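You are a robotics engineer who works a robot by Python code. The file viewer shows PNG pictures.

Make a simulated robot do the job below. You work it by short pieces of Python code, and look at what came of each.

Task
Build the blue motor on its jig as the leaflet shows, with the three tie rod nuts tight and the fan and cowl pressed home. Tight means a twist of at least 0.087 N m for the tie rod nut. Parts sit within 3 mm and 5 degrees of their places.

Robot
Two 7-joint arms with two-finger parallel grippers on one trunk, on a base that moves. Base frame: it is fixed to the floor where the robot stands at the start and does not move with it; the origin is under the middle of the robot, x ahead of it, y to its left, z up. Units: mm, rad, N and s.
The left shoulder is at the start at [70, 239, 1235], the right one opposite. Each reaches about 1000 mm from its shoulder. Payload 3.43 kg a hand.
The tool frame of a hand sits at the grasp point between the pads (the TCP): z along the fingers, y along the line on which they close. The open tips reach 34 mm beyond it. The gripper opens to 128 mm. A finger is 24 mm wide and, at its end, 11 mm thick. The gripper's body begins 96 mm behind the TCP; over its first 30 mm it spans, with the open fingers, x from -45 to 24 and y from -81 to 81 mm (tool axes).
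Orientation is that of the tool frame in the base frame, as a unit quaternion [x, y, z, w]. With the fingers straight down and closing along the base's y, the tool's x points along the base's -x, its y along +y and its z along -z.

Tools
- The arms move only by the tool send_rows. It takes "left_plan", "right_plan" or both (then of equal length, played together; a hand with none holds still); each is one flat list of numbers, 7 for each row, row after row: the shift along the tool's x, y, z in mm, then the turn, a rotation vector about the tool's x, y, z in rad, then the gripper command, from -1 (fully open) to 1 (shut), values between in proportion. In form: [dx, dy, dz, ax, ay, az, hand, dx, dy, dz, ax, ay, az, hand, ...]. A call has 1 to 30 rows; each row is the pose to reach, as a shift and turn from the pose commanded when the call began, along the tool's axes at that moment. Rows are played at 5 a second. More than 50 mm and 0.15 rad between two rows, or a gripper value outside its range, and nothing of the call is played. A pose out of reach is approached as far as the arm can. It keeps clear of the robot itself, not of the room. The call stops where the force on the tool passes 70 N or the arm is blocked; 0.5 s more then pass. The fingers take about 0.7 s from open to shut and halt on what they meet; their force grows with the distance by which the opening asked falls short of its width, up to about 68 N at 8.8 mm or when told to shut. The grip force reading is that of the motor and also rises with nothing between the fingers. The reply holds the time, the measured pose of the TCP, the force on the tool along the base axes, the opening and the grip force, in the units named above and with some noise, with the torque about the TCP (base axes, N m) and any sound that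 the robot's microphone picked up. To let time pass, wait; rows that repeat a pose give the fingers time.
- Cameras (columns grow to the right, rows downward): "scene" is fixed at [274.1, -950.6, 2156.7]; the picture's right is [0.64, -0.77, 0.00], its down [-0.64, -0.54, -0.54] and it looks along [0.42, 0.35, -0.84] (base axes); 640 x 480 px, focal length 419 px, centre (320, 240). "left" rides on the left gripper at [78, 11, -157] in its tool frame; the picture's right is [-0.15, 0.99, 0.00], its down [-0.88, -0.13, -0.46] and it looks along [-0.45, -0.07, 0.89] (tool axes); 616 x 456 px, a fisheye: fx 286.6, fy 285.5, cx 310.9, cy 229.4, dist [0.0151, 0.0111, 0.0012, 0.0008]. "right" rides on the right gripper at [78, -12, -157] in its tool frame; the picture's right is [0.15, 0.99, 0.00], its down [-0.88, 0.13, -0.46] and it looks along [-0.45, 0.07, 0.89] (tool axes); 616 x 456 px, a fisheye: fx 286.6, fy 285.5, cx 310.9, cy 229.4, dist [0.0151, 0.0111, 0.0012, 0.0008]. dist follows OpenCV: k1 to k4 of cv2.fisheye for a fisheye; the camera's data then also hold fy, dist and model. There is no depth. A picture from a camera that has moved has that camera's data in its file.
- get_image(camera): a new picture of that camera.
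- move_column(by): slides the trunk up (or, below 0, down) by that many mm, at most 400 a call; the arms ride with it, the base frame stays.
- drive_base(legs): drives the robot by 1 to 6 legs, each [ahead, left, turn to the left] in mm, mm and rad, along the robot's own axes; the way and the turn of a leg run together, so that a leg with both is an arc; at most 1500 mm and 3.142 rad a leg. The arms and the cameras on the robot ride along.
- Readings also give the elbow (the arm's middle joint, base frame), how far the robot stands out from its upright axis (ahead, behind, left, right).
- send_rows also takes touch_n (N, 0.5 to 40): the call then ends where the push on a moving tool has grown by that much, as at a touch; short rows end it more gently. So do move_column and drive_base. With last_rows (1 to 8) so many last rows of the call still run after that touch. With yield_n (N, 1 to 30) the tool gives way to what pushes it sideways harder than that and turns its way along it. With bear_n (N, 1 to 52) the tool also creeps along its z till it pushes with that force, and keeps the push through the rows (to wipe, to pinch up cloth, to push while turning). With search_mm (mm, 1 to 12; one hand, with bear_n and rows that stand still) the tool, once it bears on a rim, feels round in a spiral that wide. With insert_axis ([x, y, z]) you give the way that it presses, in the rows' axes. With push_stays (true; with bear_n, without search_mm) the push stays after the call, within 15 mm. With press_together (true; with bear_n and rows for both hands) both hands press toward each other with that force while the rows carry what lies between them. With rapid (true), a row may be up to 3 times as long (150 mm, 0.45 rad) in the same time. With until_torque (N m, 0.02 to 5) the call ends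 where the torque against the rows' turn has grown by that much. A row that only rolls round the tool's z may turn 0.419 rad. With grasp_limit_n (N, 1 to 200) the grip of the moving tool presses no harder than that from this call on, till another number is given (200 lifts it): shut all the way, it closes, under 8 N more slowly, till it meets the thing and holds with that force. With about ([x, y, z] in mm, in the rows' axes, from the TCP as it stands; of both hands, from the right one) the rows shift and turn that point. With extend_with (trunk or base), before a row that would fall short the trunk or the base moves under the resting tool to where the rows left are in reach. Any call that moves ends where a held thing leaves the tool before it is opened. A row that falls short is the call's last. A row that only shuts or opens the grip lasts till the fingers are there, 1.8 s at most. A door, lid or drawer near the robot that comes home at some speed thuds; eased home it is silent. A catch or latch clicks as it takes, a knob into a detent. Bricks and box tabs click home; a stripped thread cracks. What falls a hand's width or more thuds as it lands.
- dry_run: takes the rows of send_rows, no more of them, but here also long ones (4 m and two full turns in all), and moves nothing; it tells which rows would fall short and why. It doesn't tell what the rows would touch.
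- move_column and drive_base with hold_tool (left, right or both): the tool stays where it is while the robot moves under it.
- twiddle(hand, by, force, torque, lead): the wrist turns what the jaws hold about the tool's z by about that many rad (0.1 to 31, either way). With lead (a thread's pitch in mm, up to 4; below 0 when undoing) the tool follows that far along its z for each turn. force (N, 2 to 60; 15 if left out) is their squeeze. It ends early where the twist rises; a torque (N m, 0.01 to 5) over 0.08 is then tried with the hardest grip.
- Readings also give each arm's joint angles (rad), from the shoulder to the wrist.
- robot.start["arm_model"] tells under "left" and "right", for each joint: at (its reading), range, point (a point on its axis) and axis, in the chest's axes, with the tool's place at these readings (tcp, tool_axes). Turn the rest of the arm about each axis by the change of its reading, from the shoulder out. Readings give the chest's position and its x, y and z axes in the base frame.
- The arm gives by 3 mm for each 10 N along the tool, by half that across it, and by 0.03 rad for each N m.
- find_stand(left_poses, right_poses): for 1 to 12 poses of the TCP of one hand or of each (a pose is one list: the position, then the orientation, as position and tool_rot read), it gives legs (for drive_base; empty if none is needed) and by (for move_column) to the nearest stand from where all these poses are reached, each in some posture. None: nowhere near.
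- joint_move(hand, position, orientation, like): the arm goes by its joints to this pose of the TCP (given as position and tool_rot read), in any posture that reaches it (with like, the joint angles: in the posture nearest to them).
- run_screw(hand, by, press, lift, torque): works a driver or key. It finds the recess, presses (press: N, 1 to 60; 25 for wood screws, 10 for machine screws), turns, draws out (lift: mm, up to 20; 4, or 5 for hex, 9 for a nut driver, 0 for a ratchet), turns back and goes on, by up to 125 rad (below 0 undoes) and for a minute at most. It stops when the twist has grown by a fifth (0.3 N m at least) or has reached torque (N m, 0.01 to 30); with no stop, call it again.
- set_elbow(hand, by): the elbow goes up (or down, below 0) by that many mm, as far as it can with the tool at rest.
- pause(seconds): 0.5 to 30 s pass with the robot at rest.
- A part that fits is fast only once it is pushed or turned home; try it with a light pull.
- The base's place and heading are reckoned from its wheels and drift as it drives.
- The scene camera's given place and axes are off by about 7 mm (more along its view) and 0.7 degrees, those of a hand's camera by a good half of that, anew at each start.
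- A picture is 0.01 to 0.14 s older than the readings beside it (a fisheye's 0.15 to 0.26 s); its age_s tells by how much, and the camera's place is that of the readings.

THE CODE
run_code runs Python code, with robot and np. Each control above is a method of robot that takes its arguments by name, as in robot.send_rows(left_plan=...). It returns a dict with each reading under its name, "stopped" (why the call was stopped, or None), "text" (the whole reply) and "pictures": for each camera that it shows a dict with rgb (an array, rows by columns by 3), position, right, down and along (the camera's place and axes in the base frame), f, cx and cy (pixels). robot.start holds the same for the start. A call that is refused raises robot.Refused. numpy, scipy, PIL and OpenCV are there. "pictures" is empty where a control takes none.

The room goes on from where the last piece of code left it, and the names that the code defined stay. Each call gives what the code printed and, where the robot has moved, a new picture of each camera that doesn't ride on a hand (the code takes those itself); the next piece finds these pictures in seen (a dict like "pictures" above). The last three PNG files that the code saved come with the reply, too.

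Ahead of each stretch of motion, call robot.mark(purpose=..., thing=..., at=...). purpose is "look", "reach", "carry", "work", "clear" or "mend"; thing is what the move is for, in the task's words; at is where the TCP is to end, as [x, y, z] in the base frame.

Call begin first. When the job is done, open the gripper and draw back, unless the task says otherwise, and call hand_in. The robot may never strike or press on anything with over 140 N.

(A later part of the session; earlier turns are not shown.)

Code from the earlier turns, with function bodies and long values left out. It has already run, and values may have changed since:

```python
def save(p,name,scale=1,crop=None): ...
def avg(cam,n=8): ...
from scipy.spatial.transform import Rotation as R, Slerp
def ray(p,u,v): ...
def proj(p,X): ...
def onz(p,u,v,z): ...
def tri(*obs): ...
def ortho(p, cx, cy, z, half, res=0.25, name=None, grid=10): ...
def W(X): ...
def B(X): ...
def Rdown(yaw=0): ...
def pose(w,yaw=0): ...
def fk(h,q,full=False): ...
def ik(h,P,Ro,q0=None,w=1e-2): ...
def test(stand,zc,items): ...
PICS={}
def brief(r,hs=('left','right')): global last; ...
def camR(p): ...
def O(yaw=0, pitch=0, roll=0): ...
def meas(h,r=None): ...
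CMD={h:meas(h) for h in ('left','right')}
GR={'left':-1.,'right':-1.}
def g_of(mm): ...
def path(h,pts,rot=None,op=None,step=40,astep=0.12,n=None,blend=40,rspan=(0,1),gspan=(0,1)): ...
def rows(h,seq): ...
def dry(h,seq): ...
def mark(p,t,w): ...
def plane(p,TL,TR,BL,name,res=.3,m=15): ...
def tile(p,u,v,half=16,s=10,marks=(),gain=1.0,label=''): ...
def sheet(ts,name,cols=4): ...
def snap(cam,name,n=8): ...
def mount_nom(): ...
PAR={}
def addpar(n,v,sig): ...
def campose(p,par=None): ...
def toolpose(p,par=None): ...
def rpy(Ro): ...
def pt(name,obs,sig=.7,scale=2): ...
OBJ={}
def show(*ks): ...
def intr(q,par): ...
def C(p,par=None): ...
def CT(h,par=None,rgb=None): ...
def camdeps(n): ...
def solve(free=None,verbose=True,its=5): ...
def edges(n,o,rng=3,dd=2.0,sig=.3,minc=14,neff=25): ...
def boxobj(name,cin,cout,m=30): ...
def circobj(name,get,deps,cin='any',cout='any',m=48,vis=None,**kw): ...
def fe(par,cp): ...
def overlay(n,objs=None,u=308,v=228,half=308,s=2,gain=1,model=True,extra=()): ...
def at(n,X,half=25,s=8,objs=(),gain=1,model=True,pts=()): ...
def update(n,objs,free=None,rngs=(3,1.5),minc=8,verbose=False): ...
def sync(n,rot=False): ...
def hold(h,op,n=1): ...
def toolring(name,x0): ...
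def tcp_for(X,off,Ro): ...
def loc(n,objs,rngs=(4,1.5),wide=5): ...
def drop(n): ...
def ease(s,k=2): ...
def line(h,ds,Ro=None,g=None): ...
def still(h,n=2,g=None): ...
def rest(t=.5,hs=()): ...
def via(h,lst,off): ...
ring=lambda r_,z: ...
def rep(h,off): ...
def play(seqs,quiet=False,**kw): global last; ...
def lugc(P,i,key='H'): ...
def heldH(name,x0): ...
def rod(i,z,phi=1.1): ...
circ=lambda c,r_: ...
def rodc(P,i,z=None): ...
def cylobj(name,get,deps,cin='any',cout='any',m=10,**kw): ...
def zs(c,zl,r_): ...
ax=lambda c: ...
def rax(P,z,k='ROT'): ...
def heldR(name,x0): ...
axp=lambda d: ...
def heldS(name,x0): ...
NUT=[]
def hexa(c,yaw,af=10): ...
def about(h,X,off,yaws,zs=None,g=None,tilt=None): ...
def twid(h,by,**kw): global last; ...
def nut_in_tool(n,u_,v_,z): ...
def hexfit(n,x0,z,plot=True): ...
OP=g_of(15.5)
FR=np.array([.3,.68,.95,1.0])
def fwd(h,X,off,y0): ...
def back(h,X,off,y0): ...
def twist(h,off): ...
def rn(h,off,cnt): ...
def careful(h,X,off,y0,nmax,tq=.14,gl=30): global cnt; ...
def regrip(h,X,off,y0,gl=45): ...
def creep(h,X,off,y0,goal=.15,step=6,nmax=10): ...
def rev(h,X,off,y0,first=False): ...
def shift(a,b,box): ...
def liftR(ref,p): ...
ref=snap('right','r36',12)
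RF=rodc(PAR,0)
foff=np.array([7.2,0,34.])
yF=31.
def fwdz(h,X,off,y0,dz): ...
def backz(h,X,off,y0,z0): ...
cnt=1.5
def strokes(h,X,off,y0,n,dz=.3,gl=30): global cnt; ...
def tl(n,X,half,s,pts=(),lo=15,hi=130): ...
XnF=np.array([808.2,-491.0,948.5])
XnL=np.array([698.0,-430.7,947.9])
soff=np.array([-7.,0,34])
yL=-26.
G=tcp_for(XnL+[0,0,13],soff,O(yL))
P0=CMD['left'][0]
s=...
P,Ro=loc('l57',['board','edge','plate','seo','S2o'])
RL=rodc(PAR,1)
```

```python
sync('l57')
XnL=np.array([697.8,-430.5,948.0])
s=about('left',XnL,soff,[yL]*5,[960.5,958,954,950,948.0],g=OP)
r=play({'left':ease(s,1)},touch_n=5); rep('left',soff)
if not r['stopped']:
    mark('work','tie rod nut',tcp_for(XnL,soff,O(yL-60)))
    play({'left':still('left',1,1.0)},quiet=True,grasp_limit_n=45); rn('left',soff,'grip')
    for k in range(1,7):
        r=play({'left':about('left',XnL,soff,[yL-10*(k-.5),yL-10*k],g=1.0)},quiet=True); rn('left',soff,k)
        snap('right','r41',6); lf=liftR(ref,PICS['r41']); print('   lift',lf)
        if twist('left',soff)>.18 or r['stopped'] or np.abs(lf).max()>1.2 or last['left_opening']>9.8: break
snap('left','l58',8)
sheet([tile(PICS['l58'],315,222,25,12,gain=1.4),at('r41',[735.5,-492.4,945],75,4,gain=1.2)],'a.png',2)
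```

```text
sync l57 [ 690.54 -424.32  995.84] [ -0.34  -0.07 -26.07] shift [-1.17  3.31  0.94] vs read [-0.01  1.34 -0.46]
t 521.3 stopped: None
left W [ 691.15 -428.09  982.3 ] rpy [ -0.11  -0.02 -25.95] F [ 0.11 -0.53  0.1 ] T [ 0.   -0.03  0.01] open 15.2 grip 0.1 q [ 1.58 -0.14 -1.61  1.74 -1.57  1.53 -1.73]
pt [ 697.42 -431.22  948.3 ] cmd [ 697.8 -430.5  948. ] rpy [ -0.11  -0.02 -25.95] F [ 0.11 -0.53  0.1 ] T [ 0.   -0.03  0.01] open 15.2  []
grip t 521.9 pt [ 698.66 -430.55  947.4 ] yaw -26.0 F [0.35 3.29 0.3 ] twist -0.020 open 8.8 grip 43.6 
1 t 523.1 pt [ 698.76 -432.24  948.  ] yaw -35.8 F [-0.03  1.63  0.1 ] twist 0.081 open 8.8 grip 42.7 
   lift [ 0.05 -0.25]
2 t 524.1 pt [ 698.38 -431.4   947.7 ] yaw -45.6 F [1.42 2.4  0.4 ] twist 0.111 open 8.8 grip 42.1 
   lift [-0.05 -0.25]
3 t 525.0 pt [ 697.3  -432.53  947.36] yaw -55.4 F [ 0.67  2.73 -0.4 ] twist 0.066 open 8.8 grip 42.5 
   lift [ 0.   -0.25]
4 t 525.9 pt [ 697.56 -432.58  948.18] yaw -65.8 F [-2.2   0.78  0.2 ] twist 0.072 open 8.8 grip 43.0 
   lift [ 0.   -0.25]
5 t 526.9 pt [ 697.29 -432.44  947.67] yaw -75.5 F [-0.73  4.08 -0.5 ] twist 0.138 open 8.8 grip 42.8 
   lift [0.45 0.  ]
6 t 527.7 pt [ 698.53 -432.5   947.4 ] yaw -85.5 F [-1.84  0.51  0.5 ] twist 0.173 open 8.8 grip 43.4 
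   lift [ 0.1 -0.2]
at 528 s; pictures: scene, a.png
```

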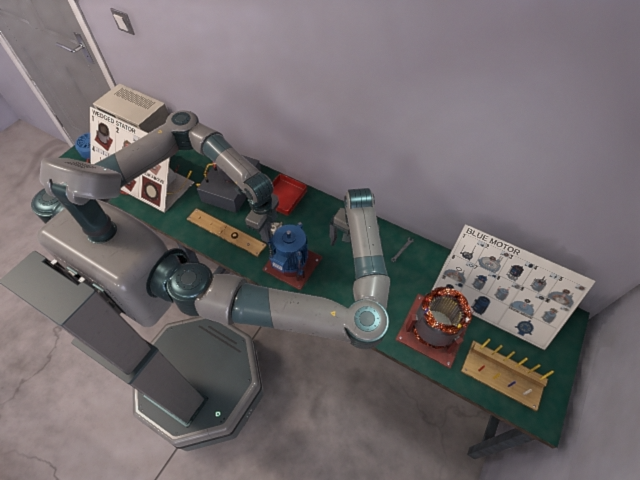

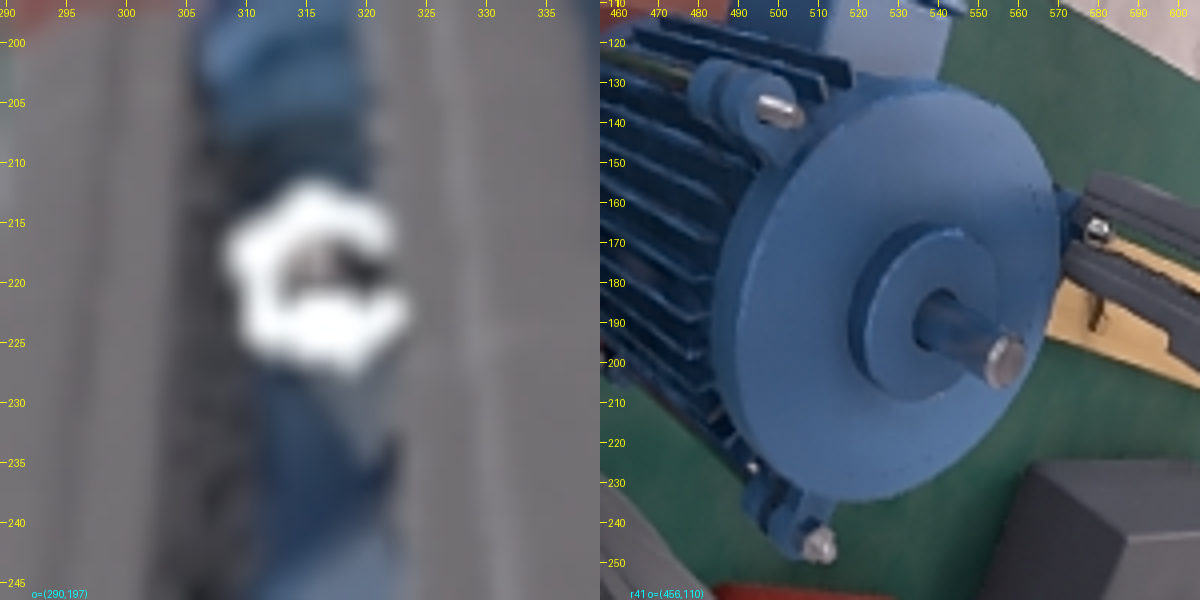

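```python
snap('right','r42',8); loc('r42',['board','edge','plate','S2o']); sync('r42')
N=NUT[1].copy(); T2=O(0.); 
GR_=tcp_for(N,soff,T2); GR_[2]=817
sR=path('right',[[735,-490,1036],[GR_[0],GR_[1]+3,1036],GR_],T2,op=20,blend=[60,90],step=42)
PL=CMD['left'][0]; GL=np.array([720,-75,1020.])
g0=GR['left']; GR['left']=OP
sL=still('left',1,OP)+path('left',[PL+[0,0,30],GL],O(-26),blend=16,step=40,rspan=(.15,1)); GR['left']=g0
print(len(sR),len(sL)); dry('right',sR); dry('left',sL)
for i in range(len(sL)): print(sL[i][0], (still('right',3)+sR)[i][0])
```

```text
r42 {'board': 15, 'edge': 149, 'plate': 20, 'S2o': 33}
r42 by picture [ 769.21 -720.7  1035.33] [ 0.08 -0.18  0.26] age 0.253
sync r42 [ 769.21 -720.7  1035.33] [ 0.08 -0.18  0.26] shift [-0.79 -0.7   0.33] vs read [-0.85 -1.92  0.13]
17 14
right hand would fall short: row 6, 7, 8, 9, 10, 11, 12, 13, 14, 15, 16, 17 (row 6: the arm would meet the other arm; short by 10.0 mm and 0.0 rad; the last pose is in reach with the trunk moved by 100.0 mm; with extend_with the robot looks for a place from which the rows are in reach)
every row is in reach
[ 697.31 -423.52  982.  ] [ 769.21 -720.7  1035.33]
[ 697.31 -423.52  993.32] [ 769.21 -720.7  1035.33]
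[ 697.96 -413.61 1011.47] [ 769.21 -720.7  1035.33]
[ 700.16 -379.83 1013.  ] [ 767.21 -707.22 1035.36]
[ 702.36 -345.96 1013.78] [ 763.21 -680.27 1035.44]
[ 704.57 -312.09 1014.56] [ 757.22 -639.84 1035.56]
[ 706.77 -278.22 1015.34] [ 751.22 -599.41 1035.68]
[ 708.98 -244.35 1016.11] [ 745.23 -558.97 1035.8 ]
[ 711.18 -210.48 1016.89] [ 739.37 -518.52 1035.9 ]
[ 713.39 -176.61 1017.67] [ 733.99 -478.   1035.97]
[ 715.59 -142.74 1018.45] [ 729.09 -437.43 1036.  ]
[ 717.8  -108.87 1019.22] [ 724.51 -396.81 1036.  ]
[ 719.27  -86.29 1019.74] [ 719.95 -356.38 1033.13]
[ 720.  -75. 1020.] [ 715.88 -320.47 1015.19]
at 528 s; pictures: scene
```

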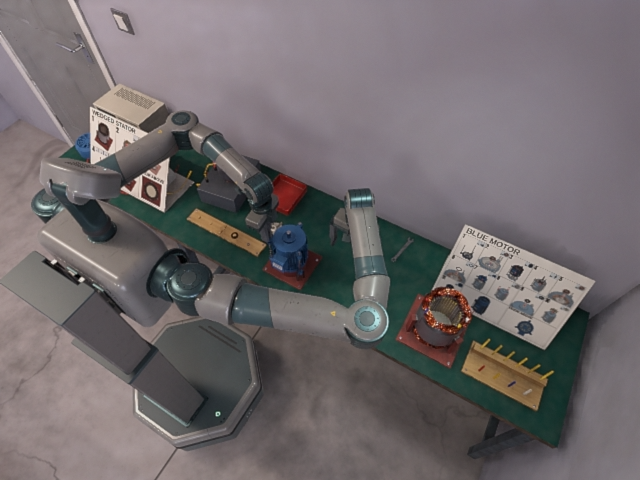

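```python
sR2=still('right',3)+ease(sR); sL2=sL+[sL[-1]]*(len(sR2)-len(sL))
t=robot.dry_run(left_plan=rows('left',sL2),right_plan=rows('right',sR2))['text']; print(t)
if 'short' not in t:
    mark('reach','tie rod nut',GR_)
    play({'left':sL2,'right':sR2}); rest(.6)
    snap('right','r43',8); P,Ro=loc('r43',['board','edge','plate','seo']); print('nut in tool',Ro.inv().apply(N-P))
    sheet([at('r43',N,25,14,pts=[hexa(N,0)])],'a.png'); save(PICS['r43'],'b.png',1.3)
```

```text
every row is in reach
t 533.4 stopped: None
left W [ 720.68  -75.77 1018.1 ] rpy [ -0.11  -0.02 -25.84] F [-0.17 -0.38  0.7 ] T [0.03 0.   0.02] open 15.0 grip 0.1 q [ 1.64  0.73 -1.57  2.28 -1.5   1.57 -2.06]
right W [ 712.8  -296.87  817.2 ] rpy [ 0.08 -0.35  0.24] F [0.23 0.16 0.9 ] T [-0.02  0.    0.03] open 20.1 grip 0.1 q [ 1.25  0.44 -1.72  2.08  1.17 -1.47  1.69]
t 534.0 stopped: None
r43 {'board': 75, 'edge': 74, 'plate': 4, 'seo': 26}
r43 by picture [ 713.72 -297.81  816.26] [ 0.18 -0.19  0.28] age 0.238
nut in tool [-6.27 -1.14 41.42]
at 534 s; pictures: scene, a.png, b.png
```

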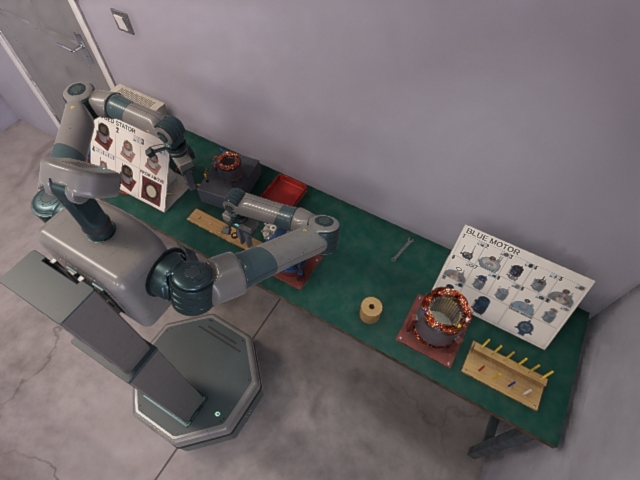

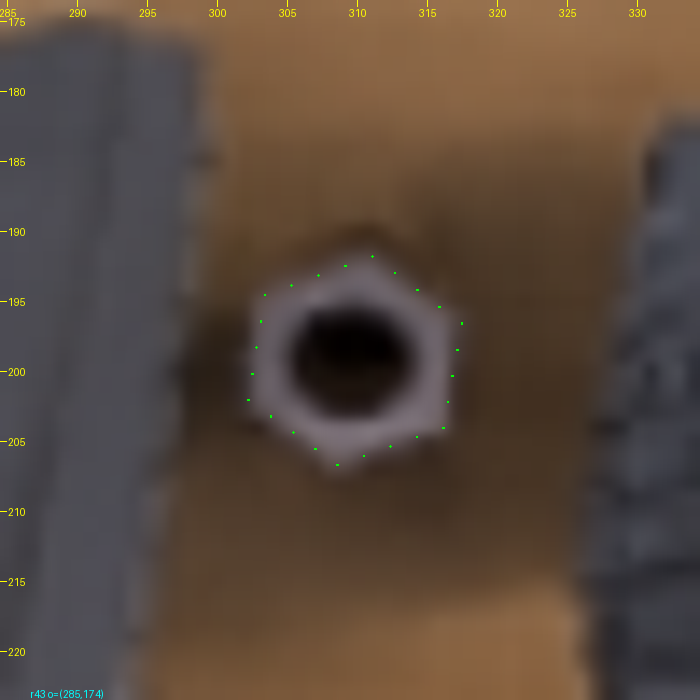

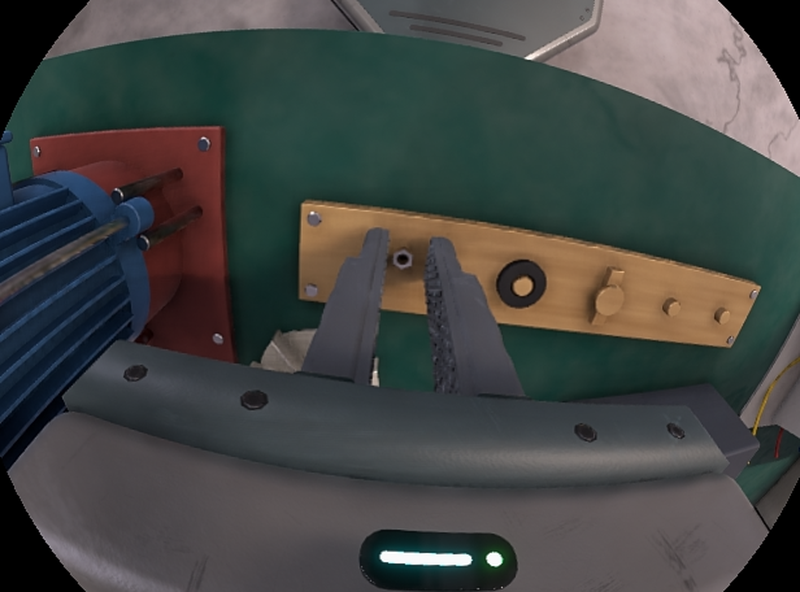

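```python
sync('r43')
G=tcp_for(N+[0,-.2,0],soff,T2); G[2]=805.2
mark('reach','tie rod nut',G)
g=GR['right']
s=[(np.r_[G[:2],812.],T2,g),(np.r_[G[:2],807.5],T2,g),(G,T2,g)]
r=play({'right':ease(s,1)},touch_n=6); rep('right',soff)
if not r['stopped']:
    play({'right':still('right',2,1.0)},grasp_limit_n=30); rep('right',soff)
snap('right','r44',8); P,Ro=loc('r44',['board','edge','plate','seo']); nt=Ro.inv().apply(N-P); print('nut in tool',nt)
q,t=hexfit('r44',nt[:2],nt[2]); print(q)
sheet([t],'a.png')
```

```text
sync r43 [ 713.72 -297.81  816.26] [ 0.18 -0.19  0.28] shift [ 0.59  0.98 -0.74] vs read [ 0.92 -0.94 -0.84]
t 535.1 stopped: None
right W [ 712.91 -298.61  807.9 ] rpy [ 0.08 -0.35  0.24] F [ 0.71 -0.02  0.5 ] T [-0.03  0.01 -0.01] open 20.1 grip 0.1 q [ 1.24  0.44 -1.73  2.07  1.15 -1.46  1.68]
pt [ 720.11 -298.53  773.94] cmd [ 720.13 -298.98  771.2 ] rpy [ 0.08 -0.35  0.24] F [ 0.71 -0.02  0.5 ] T [-0.03  0.01 -0.01] open 20.1  []
t 536.2 stopped: None
right W [ 712.97 -298.82  807.6 ] rpy [ 0.11 -0.01  0.24] F [-0.58 -0.41  0.  ] T [0.01 0.01 0.01] open 8.8 grip 43.9 q [ 1.24  0.44 -1.73  2.07  1.16 -1.46  1.68]
pt [ 719.98 -298.73  773.6 ] cmd [ 720.13 -298.98  771.2 ] rpy [ 0.11 -0.01  0.24] F [-0.13 -0.19  0.05] T [0.01 0.01 0.01] open 8.8  []
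r44 {'board': 77, 'edge': 69, 'plate': 4, 'seo': 26}
r44 by picture [ 712.76 -298.87  806.26] [ 0.14 -0.14  0.29] age 0.233
nut in tool [-7.3  -0.03 31.43]
[ -6.17   2.66 -17.18]
at 536 s; pictures: scene, a.png
```

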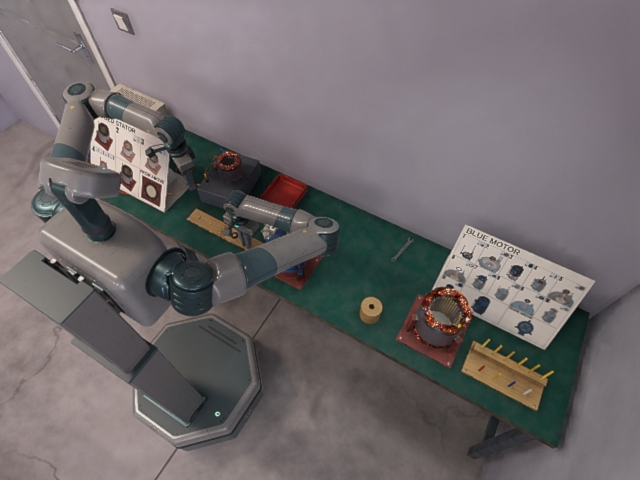

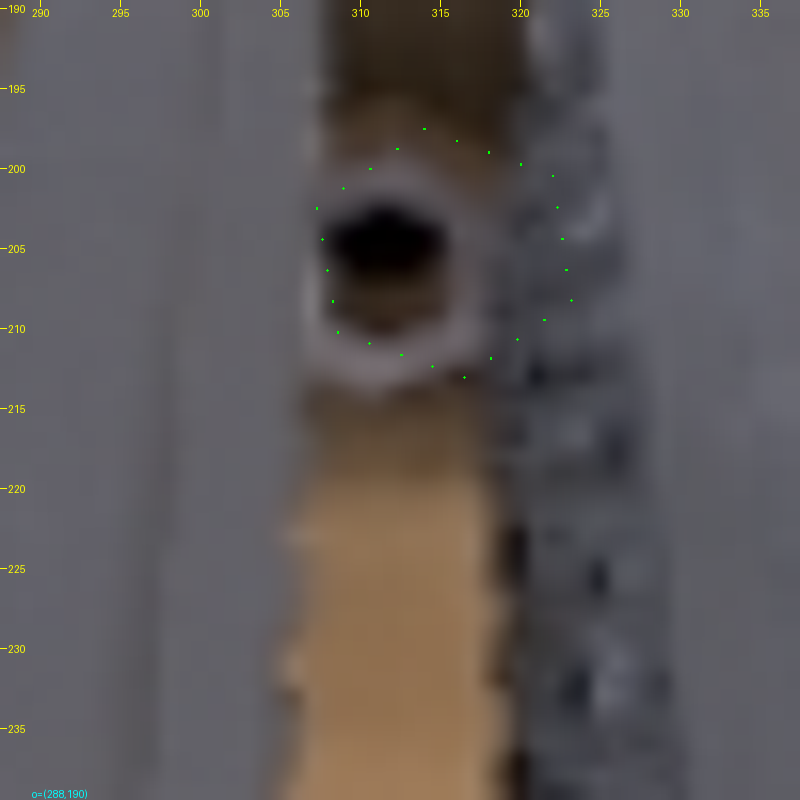

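```python
sync('r44')
nt=nut_in_tool('r44',311.6,206.3,31.4); print(nt)
roff=np.array([nt[0],nt[1],36.7]); RR=rodc(PAR,2); yR=91.
G=tcp_for([RR[0],RR[1],963.5],roff,O(yR)); P0=CMD['right'][0]
s=path('right',[[P0[0],P0[1]+3,935],[700,-350,1018],[690,-470,1020],[G[0],G[1],1018],G],O(yR),blend=[35,45,40,16],step=42,rspan=(.2,.95),astep=.14)
dry('right',s)
mark('carry','tie rod nut',G)
play({'right':ease(s)}); rest(.6)
snap('right','r45',8); P,Ro=loc('r45',['board','edge','plate','S2o']); print('nut bottom',P+Ro.apply(roff),RR)
sheet([at('r45',RR,25,14,pts=[circ(RR,3),hexa(P+Ro.apply(roff-[0,0,5.3]),yR)],gain=1.4)],'a.png'); save(PICS['r45'],'b.png',1.3)
```

```text
sync r44 [ 712.76 -298.87  806.26] [ 0.14 -0.14  0.29] shift [-0.38  0.11  1.06] vs read [-0.21 -0.04 -1.34]
[-7.18  0.29 31.4 ]
every row is in reach
t 541.2 stopped: None
right W [ 699.54 -562.79 1000.5 ] rpy [-0.41 -0.04 91.25] F [-0.49 -0.52  0.1 ] T [-0.03 -0.   -0.03] open 8.8 grip 43.9 q [ 1.5   1.16 -1.46  2.35  1.57 -1.62 -0.4 ]
t 541.8 stopped: None
r45 {'board': 0, 'edge': 46, 'plate': 24, 'S2o': 13}
r45 by picture [ 700.8  -564.07 1000.31] [-0.51  0.15 91.33] age 0.237
nut bottom [ 700.67 -556.99  963.59] [ 700.62 -554.93  957.81]
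at 542 s; pictures: scene, a.png, b.png
```

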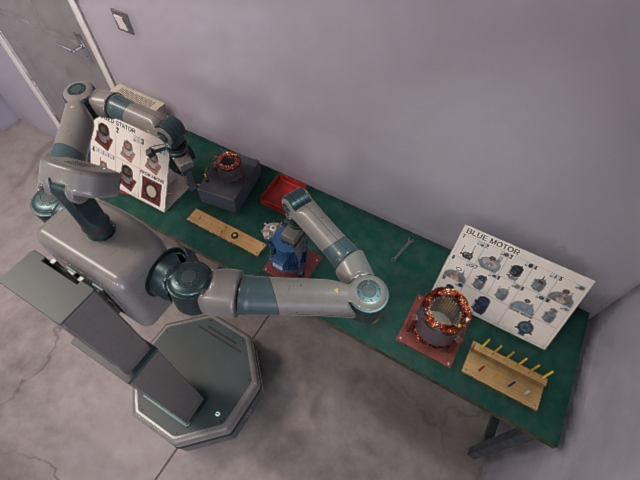

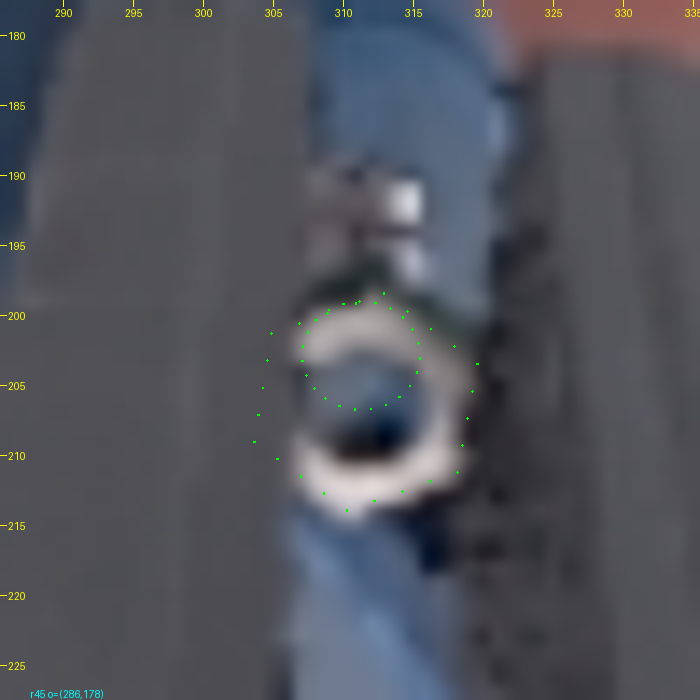

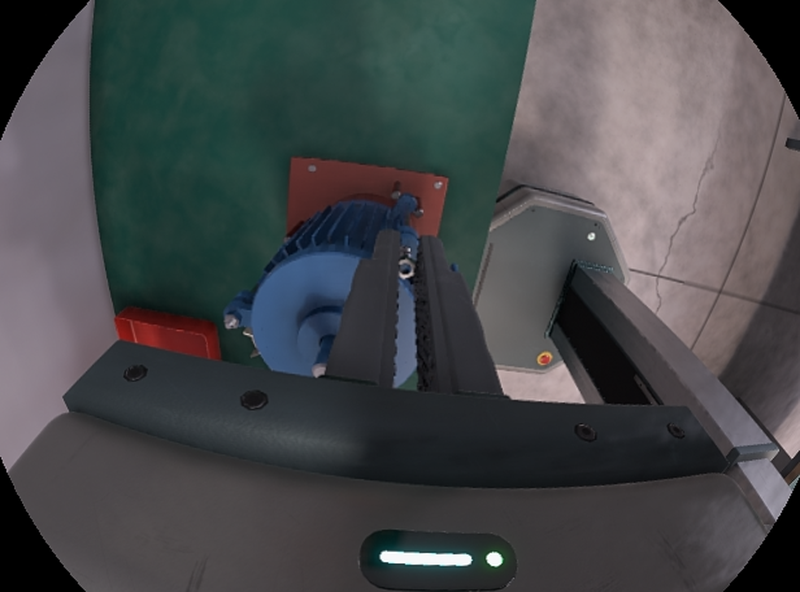

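```python
sheet([at('r45',RR-[0,0,12],25,12,pts=[circ([RR[0],RR[1],944.5],3),circ([RR[0],RR[1],944.5],9)],gain=1.4),at('r45',[735.5,-492.4,945],100,3,objs=['S2o','plate','edge'],gain=1.3,pts=[circ(RF,3),circ([735.5,-492.4,987],7.5)]),at('r45',RF,25,12,pts=[circ(RF,3),hexa([RF[0],RF[1],949.7],9)],gain=1.4)],'a.png',3)
```

```text
at 542 s; pictures: a.png
```

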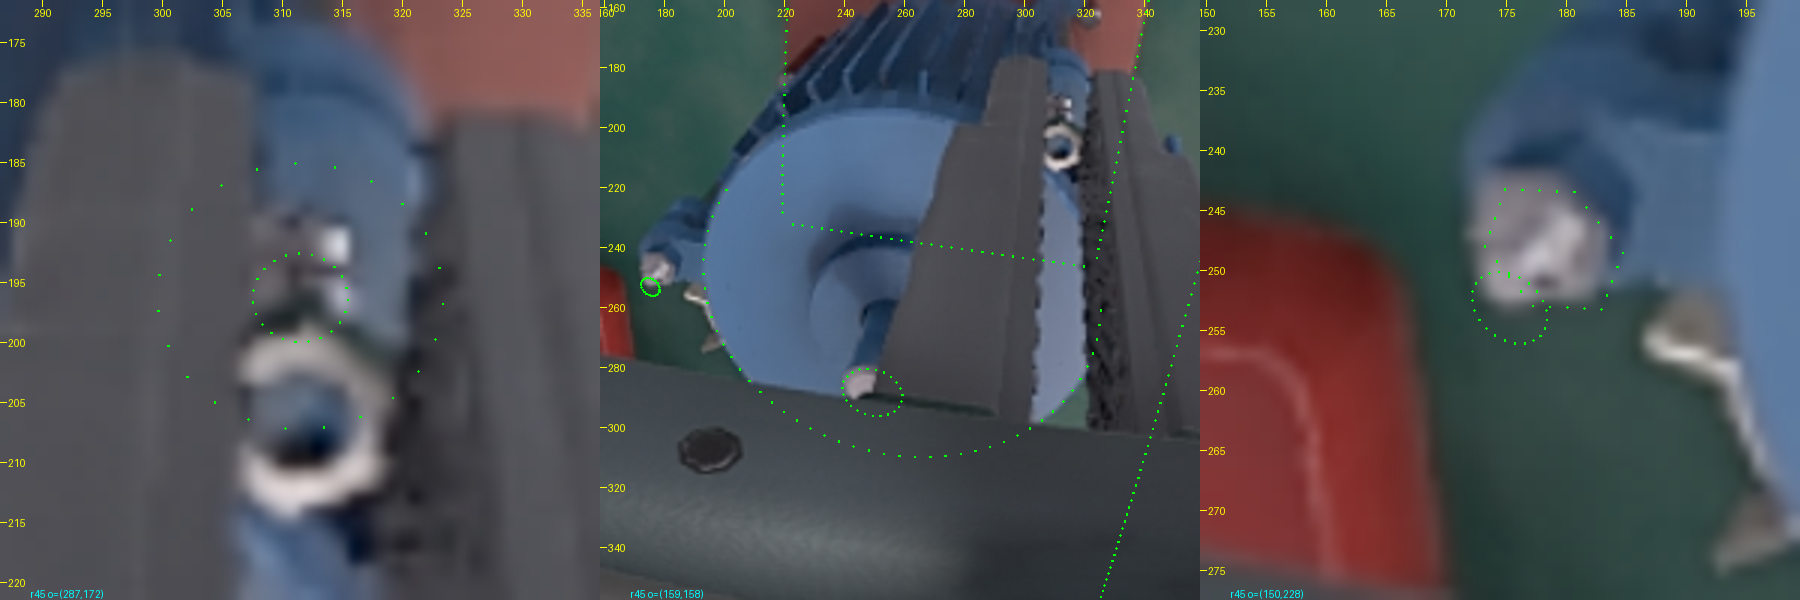

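```python
mark('carry','tie rod nut',CMD['right'][0]-[0,0,14])
play({'right':line('right',[[0,0,-z] for z in (2.5,4.5,6,8,10.5,12.5,13.5,14.5,15.3)])},touch_n=4.5); rep('right',roff)
```

```text
t 543.9 stopped: stopped in row 8 (right hand): the force on the tool changed by as much as was asked; the commanded pose now lies on the row's line, as far along as the tool got
right W [ 701.45 -563.52  987.4 ] rpy [-0.32  0.03 91.25] F [-1.68 -2.15  2.3 ] T [-0.01  0.04 -0.01] open 8.8 grip 43.6 q [ 1.47  1.16 -1.48  2.35  1.54 -1.6  -0.4 ]
   >> ["stopped in row 8 (right hand): the force on the tool changed by as much as was asked; the commanded pose now lies on the row's line, as far along as the tool got"]
pt [ 701.21 -556.36  950.7 ] cmd [ 701.03 -556.35  950.7 ] rpy [-0.32  0.03 91.25] F [-1.68 -2.15  2.3 ] T [-0.01  0.04 -0.01] open 8.8 stopped in row 8 (right hand): the force on the tool changed by as much as was asked; the commanded pose now lies on the row's line, as far along as the tool got []
at 544 s; pictures: scene
```

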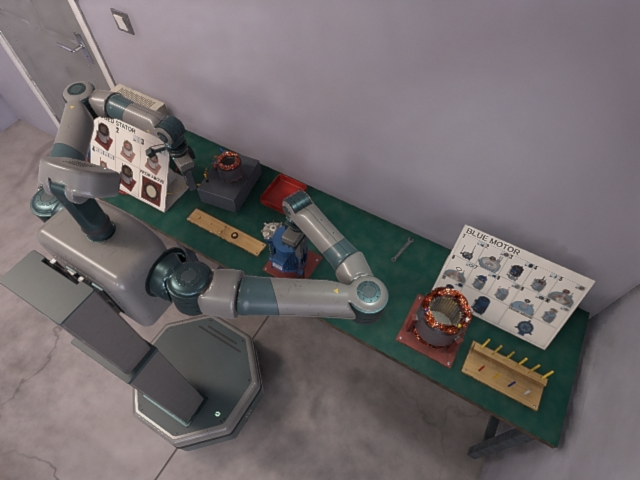

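```python
snap('right','r46',8); P,Ro=loc('r46',['edge','plate','S2o'],rngs=(6,3,1.5)); print('nut bottom',P+Ro.apply(roff),RR)
sheet([at('r46',RR,25,12,pts=[circ(RR,3),hexa(P+Ro.apply(roff-[0,0,5.3]),yR)],gain=1.4),at('r46',[735.5,-522.4,945],100,3,objs=['S2o','plate','edge'],gain=1.3,pts=[circ(RF,3),circ([735.5,-492.4,987],7.5),circ([735.5,-492.4,950],57.5)])],'a.png',3); print(OBJ['S2o'])
```

```text
r46 {'edge': 46, 'plate': 24, 'S2o': 12}
r46 by picture [ 699.78 -560.17  987.13] [-0.64  0.11 91.42] age 0.249
nut bottom [ 699.72 -553.06  950.41] [ 700.62 -554.93  957.81]
{'f': <function circobj.<locals>.f at 0x7f469bf3efc0>, 'deps': ['S2', 'S3'], 'cin': 'blue', 'cout': 'notblue'}
at 544 s; pictures: a.png
```

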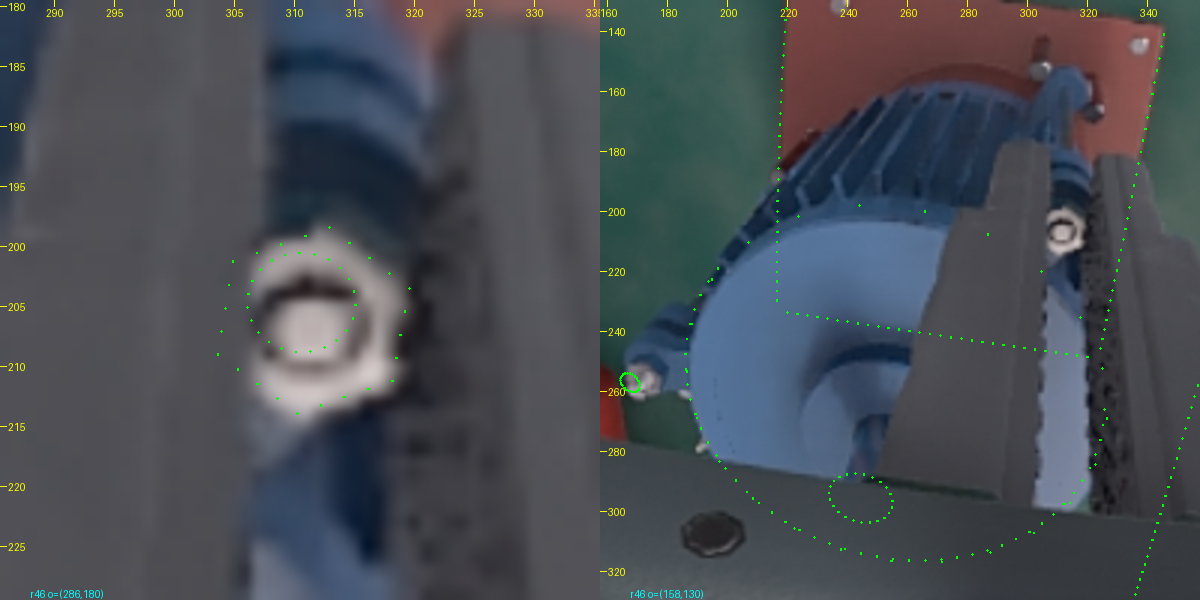

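```python
XnR=np.array([700.8,-556.6,948.3]); ro=np.array([roff[0],roff[1],34.])
mark('work','tie rod nut',tcp_for(XnR,ro,O(yR-60)))
z0=CMD['right'][0][2]-34
s=about('right',XnR,ro,list(yR-60*FR),list(z0-1.3*np.array([.6,.9,1,1])),g=1.0)
play({'right':s},quiet=True,rapid=True); cnt=1; rn('right',ro,cnt)
s=backz('right',XnR+[0,0,.6],ro,yR,z0-1.3)+fwdz('right',XnR+[0,0,.6],ro,yR,.6)+backz('right',XnR+[0,0,.5],ro,yR,XnR[2])+fwdz('right',XnR+[0,0,.5],ro,yR,.5)
play({'right':s},quiet=True,rapid=True,grasp_limit_n=30); cnt=3; rn('right',ro,cnt)
snap('right','r47',8); P,Ro=loc('r47',['board','edge','plate','S2o']); print(P+Ro.apply(ro))
sheet([tile(PICS['r47'],312,207,25,12,gain=1.4),tile(PICS['r47'],312,207,100,3,gain=1.3)],'a.png',3)
```

```text
1 t 545.3 pt [ 701.47 -554.28  953.24] yaw 31.1 F [ 0.22 -3.49  3.1 ] twist 0.023 open 8.8 grip 43.7 
3 t 551.4 pt [ 701.66 -554.92  949.23] yaw 31.1 F [ 2.2  -1.39  3.6 ] twist -0.003 open 8.9 grip 43.2 
r47 {'board': 4, 'edge': 192, 'plate': 6, 'S2o': 5}
r47 by picture [ 693.81 -557.98  983.28] [-0.25 -0.33 31.62] age 0.239
[ 700.02 -553.99  949.32]
at 551 s; pictures: scene, a.png
```

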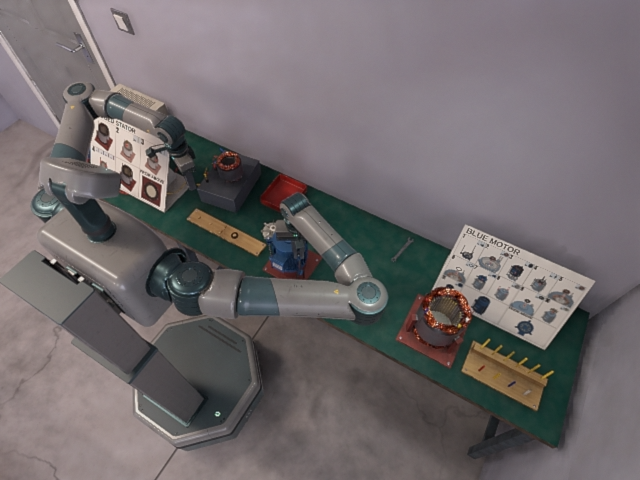

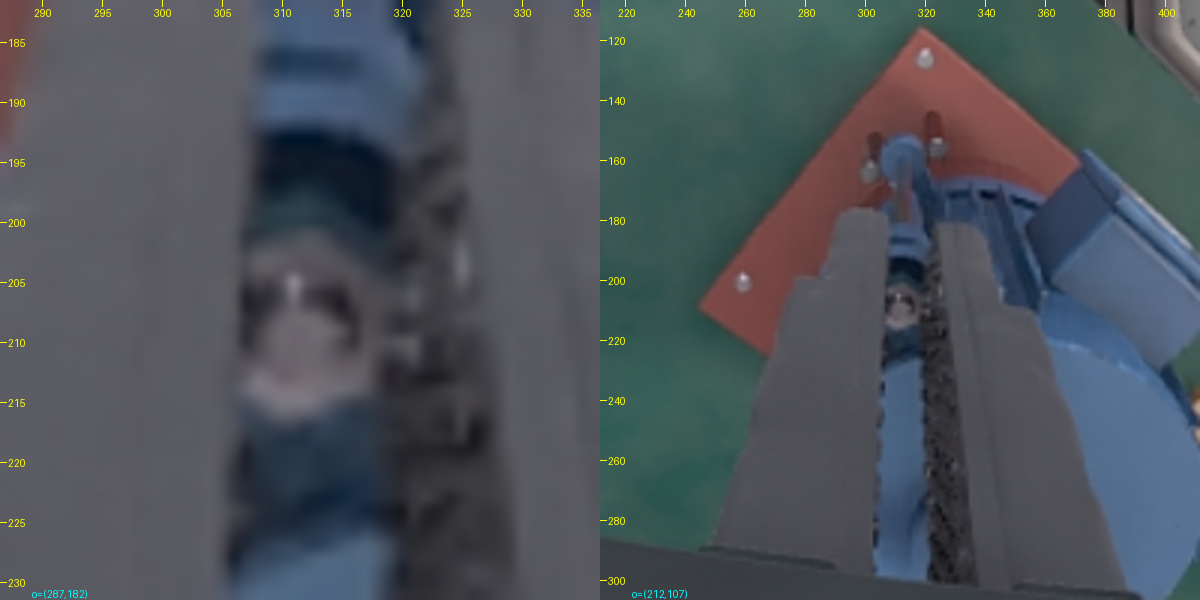

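```python
XnR=np.array([700.9,-557.0,948.0]); ts=[tile(PICS['r47'],312,207,16,10,gain=1.4)]
for k in range(8):
    r=strokes('right',XnR,ro,yR,3,dz=.2)
    if k%2: snap('right','r48',6); ts.append(tile(PICS['r48'],312,207,16,10,gain=1.4))
    if r['stopped'] or twist('right',ro)>.11 or last['right_opening']>9.5: break
P,Ro=loc('r48',['board','edge','plate','S2o']); print(P+Ro.apply(ro))
sheet(ts,'a.png',5)
```

```text
6 t 559.1 pt [ 701.46 -555.09  948.85] yaw 31.2 F [ 2.06  0.16 -0.1 ] twist 0.017 open 8.9 grip 43.2 
9 t 567.0 pt [ 700.44 -555.12  947.25] yaw 31.2 F [ 1.87 -0.93 -0.7 ] twist -0.007 open 8.9 grip 42.5 
12 t 574.5 pt [ 700.58 -555.22  947.77] yaw 31.2 F [ 1.1   0.52 -0.2 ] twist -0.009 open 8.9 grip 43.3 
15 t 582.5 pt [ 700.18 -555.99  948.95] yaw 31.2 F [0.35 1.46 2.2 ] twist -0.048 open 8.9 grip 42.8 
18 t 590.4 pt [ 700.81 -555.84  948.46] yaw 31.1 F [ 2.4  -0.81 -0.1 ] twist -0.005 open 8.9 grip 42.9 
21 t 598.1 pt [ 701.73 -555.31  948.86] yaw 31.0 F [3.39 0.24 0.3 ] twist -0.018 open 8.9 grip 42.9 
24 t 606.0 pt [ 701.11 -555.69  948.94] yaw 31.0 F [ 2.39 -2.03 -0.3 ] twist 0.042 open 8.9 grip 43.3 
27 t 614.1 pt [ 701.48 -555.17  949.08] yaw 31.0 F [3.95 1.16 0.3 ] twist 0.019 open 8.9 grip 39.5 
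r48 {'board': 0, 'edge': 99, 'plate': 6, 'S2o': 6}
r48 by picture [ 693.88 -563.46  985.57] [-0.05 -0.4  31.5 ] age 0.228
[ 700.08 -559.36  951.62]
at 614 s; pictures: scene, a.png
```

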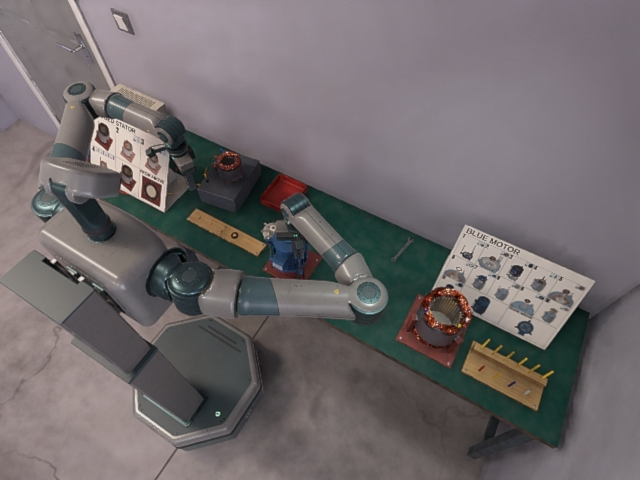

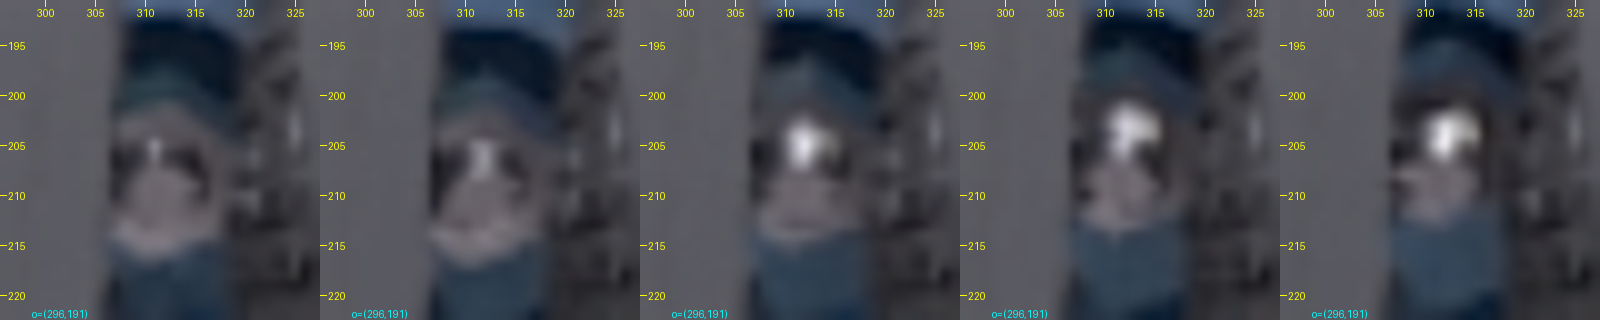

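```python
XnR=np.array([701.2,-557.0,947.9])
for k in range(9):
    hit=careful('right',XnR,ro,yR,1,tq=.17,gl=45)
    if hit or last['right_opening']>9.5: break
snap('right','r49',8)
sheet([tile(PICS['r49'],312,207,25,12,gain=1.4),tile(PICS['r49'],312,207,100,3,gain=1.3)],'a.png',3)
```

```text
8.8 | 28 t 618.5 pt [ 700.88 -555.75  947.41] yaw 31.1 F [-0.91 -2.99 -0.7 ] twist 0.015 open 8.8 grip 46.3 
8.8 | 29 t 622.8 pt [ 700.63 -555.66  946.87] yaw 31.0 F [ 3.37 -0.47 -0.2 ] twist 0.026 open 8.8 grip 43.5 
8.9 | 30 t 626.9 pt [ 700.51 -555.23  947.62] yaw 31.5 F [ 1.2   0.51 -0.1 ] twist 0.051 open 8.9 grip 42.7 
   >> ['stopped in row 6 (right hand): the torque grew by the amount asked; the commanded pose is now the measured one']
8.9 | 31 t 630.9 pt [ 700.72 -555.59  946.76] yaw 57.1 F [ 0.59  0.51 -0.2 ] twist 0.012 open 8.9 grip 43.0 stopped in row 6 (right hand): the torque grew by the amount asked; the commanded pose is now the measured one
at 631 s; pictures: scene, a.png
```

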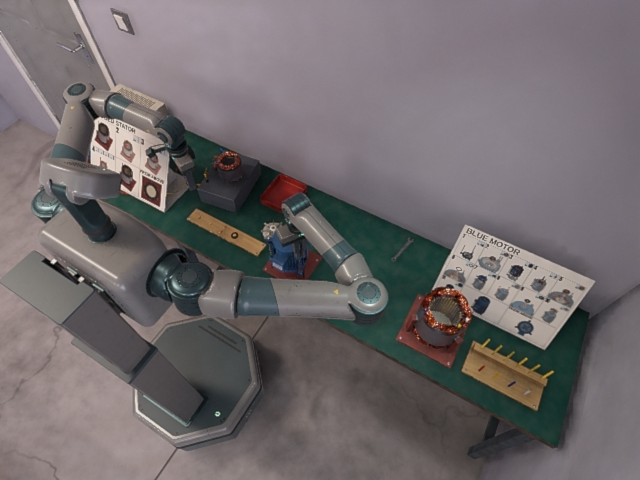

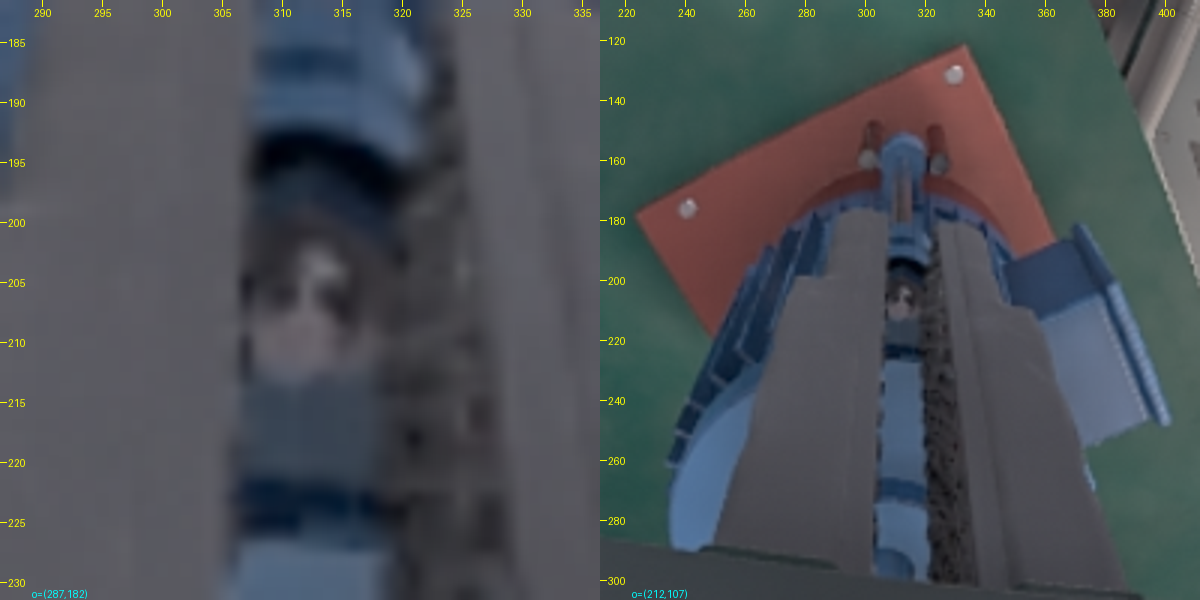

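```python
P,Ro=CMD['right']; Xc=P+Ro.apply(ro); print(Xc,rpy(Ro))
def turn_here(h,off,degs):
    P,Ro=CMD[h]; X=P+Ro.apply(off); out=[]
    for d in degs:
        Rn=R.from_euler('z',d,degrees=True)*Ro; out.append((X-Rn.apply(off),Rn,1.0))
    return out
for k in range(4):
    r=play({'right':turn_here('right',ro,[-3,-6])},quiet=True); rn('right',ro,k)
    if twist('right',ro)>.19 or r['stopped'] or last['right_opening']>9.6: break
```

```text
[ 700.72 -555.59  946.76] [-0.32 -0.48 57.12]
0 t 631.8 pt [ 700.69 -555.57  946.74] yaw 51.8 F [-0.94 -1.36  0.1 ] twist 0.190 open 9.3 grip 44.1
at 632 s; pictures: scene
```

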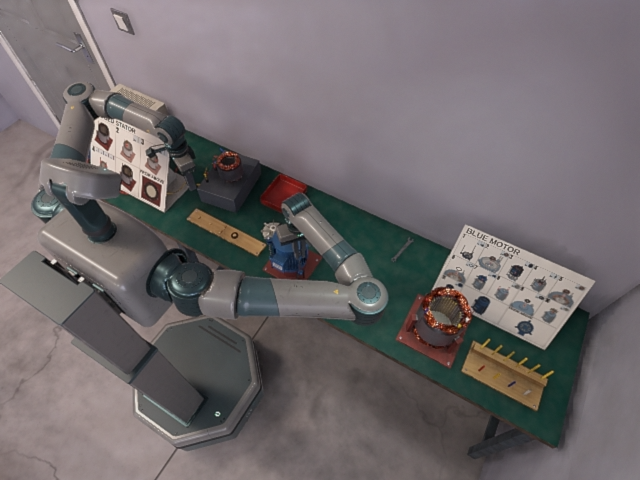

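```python
XF2=np.array([807.3,-491.2,948.]); G=tcp_for(XF2+[0,0,13.5],foff,O(9)); P0=CMD['right'][0]
mark('reach','tie rod nut',tcp_for(XF2,foff,O(9)))
GR['right']=OP
s=still('right',1,OP)+path('right',[P0+[0,0,27],[775,-562,1010],G+[0,0,13],G],O(9),blend=[12,50,12],step=30,rspan=(.15,.85))
play({'right':ease(s)}); rest(.5)
snap('right','r50',8); P,Ro=loc('r50',['board','edge','seo','S2o']); print(P+Ro.apply(foff))
sheet([at('r50',RF,25,14,pts=[circ(RF,3),hexa([RF[0],RF[1],949.7],9)],gain=1.4)],'a.png',2); save(PICS['r50'],'b.png',1.5)
```

```text
t 635.0 stopped: None
right W [ 815.46 -489.95  996.3 ] rpy [0.36 0.06 9.26] F [-0.38 -0.44 -0.2 ] T [ 0.01 -0.01  0.02] open 15.0 grip 0.0 q [ 1.52  0.85 -1.48  2.01  1.56 -1.63  0.99]
t 635.5 stopped: None
r50 {'board': 76, 'edge': 52, 'seo': 25, 'S2o': 52}
r50 by picture [ 815.04 -490.23  994.81] [0.32 0.28 9.26] age 0.249
[ 807.74 -491.23  960.85]
at 636 s; pictures: scene, a.png, b.png
```

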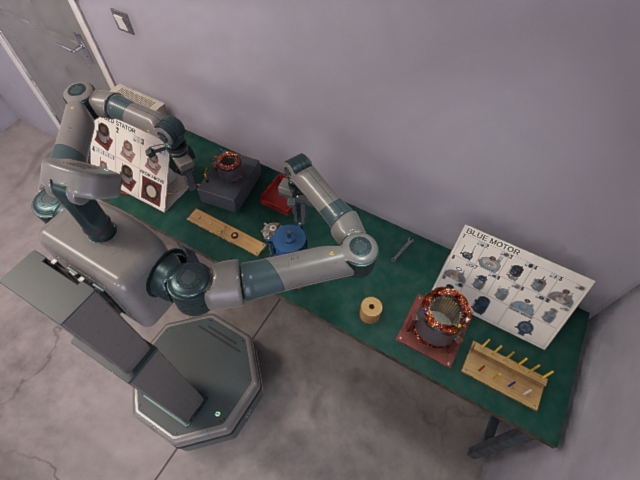

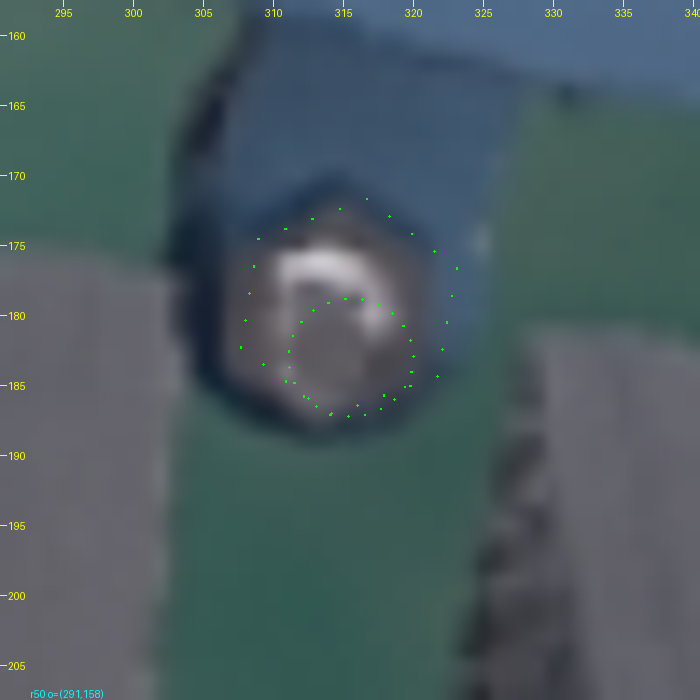

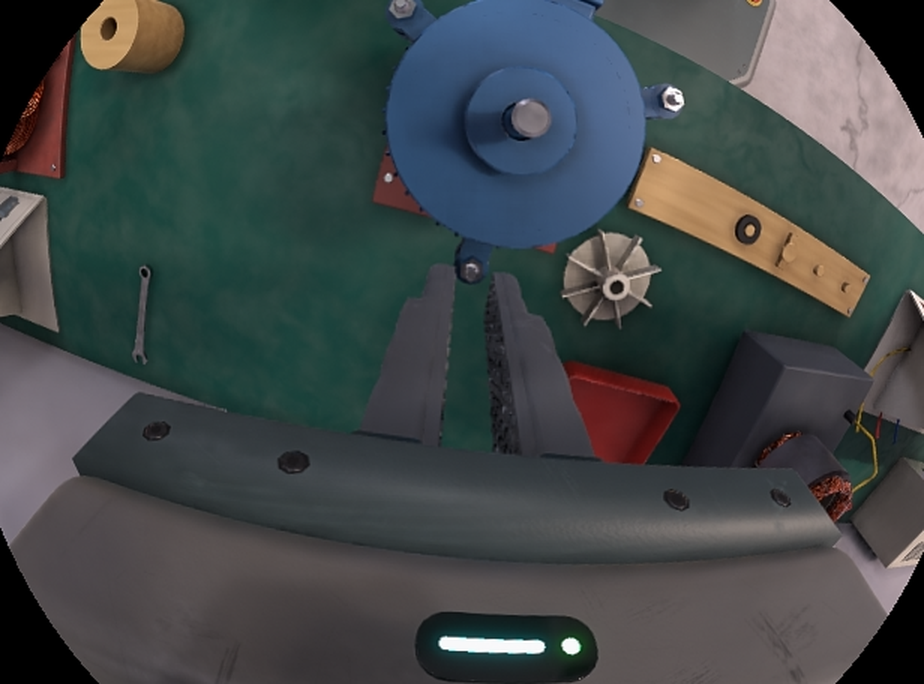

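```python
sync('r50')
XF2=np.array([807.3,-491.4,947.6])
s=about('right',XF2,foff,[11,13,14,14],[958.5,954.5,950,947.6],g=OP)
r=play({'right':ease(s,1)},touch_n=5); rep('right',foff)
if not r['stopped']:
    mark('work','tie rod nut',tcp_for(XF2,foff,O(0)))
    play({'right':still('right',1,1.0)},quiet=True,grasp_limit_n=45); rn('right',foff,'grip')
    for k in range(6):
        r=play({'right':turn_here('right',foff,[-3.5,-7])},quiet=True); rn('right',foff,k)
        if twist('right',foff)>.19 or r['stopped'] or last['right_opening']>9.5: break
snap('right','r51',8); sheet([tile(PICS['r51'],314,190,25,12,gain=1.4)],'a.png')
```

```text
sync r50 [ 815.04 -490.23  994.81] [0.32 0.28 9.26] shift [ 0.63 -0.16 -0.69] vs read [-0.61 -0.25 -1.29]
t 636.8 stopped: None
right W [ 812.81 -488.79  982.3 ] rpy [-0.07  0.25 14.03] F [ 0.02  0.1  -0.6 ] T [-0.02  0.    0.02] open 15.0 grip 0.1 q [ 1.5   0.85 -1.49  2.01  1.54 -1.62  0.92]
pt [ 805.69 -490.61  948.33] cmd [ 807.3 -491.4  947.6] rpy [-0.07  0.25 14.03] F [ 0.02  0.1  -0.6 ] T [-0.02  0.    0.02] open 15.0  []
grip t 637.7 pt [ 805.63 -491.07  948.13] yaw 14.0 F [0.38 0.44 0.1 ] twist 0.026 open 8.7 grip 44.3 
0 t 638.7 pt [ 804.86 -492.26  948.65] yaw 7.7 F [ 0.03 -2.24  0.4 ] twist 0.284 open 8.7 grip 45.2
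at 639 s; pictures: scene, a.png
```

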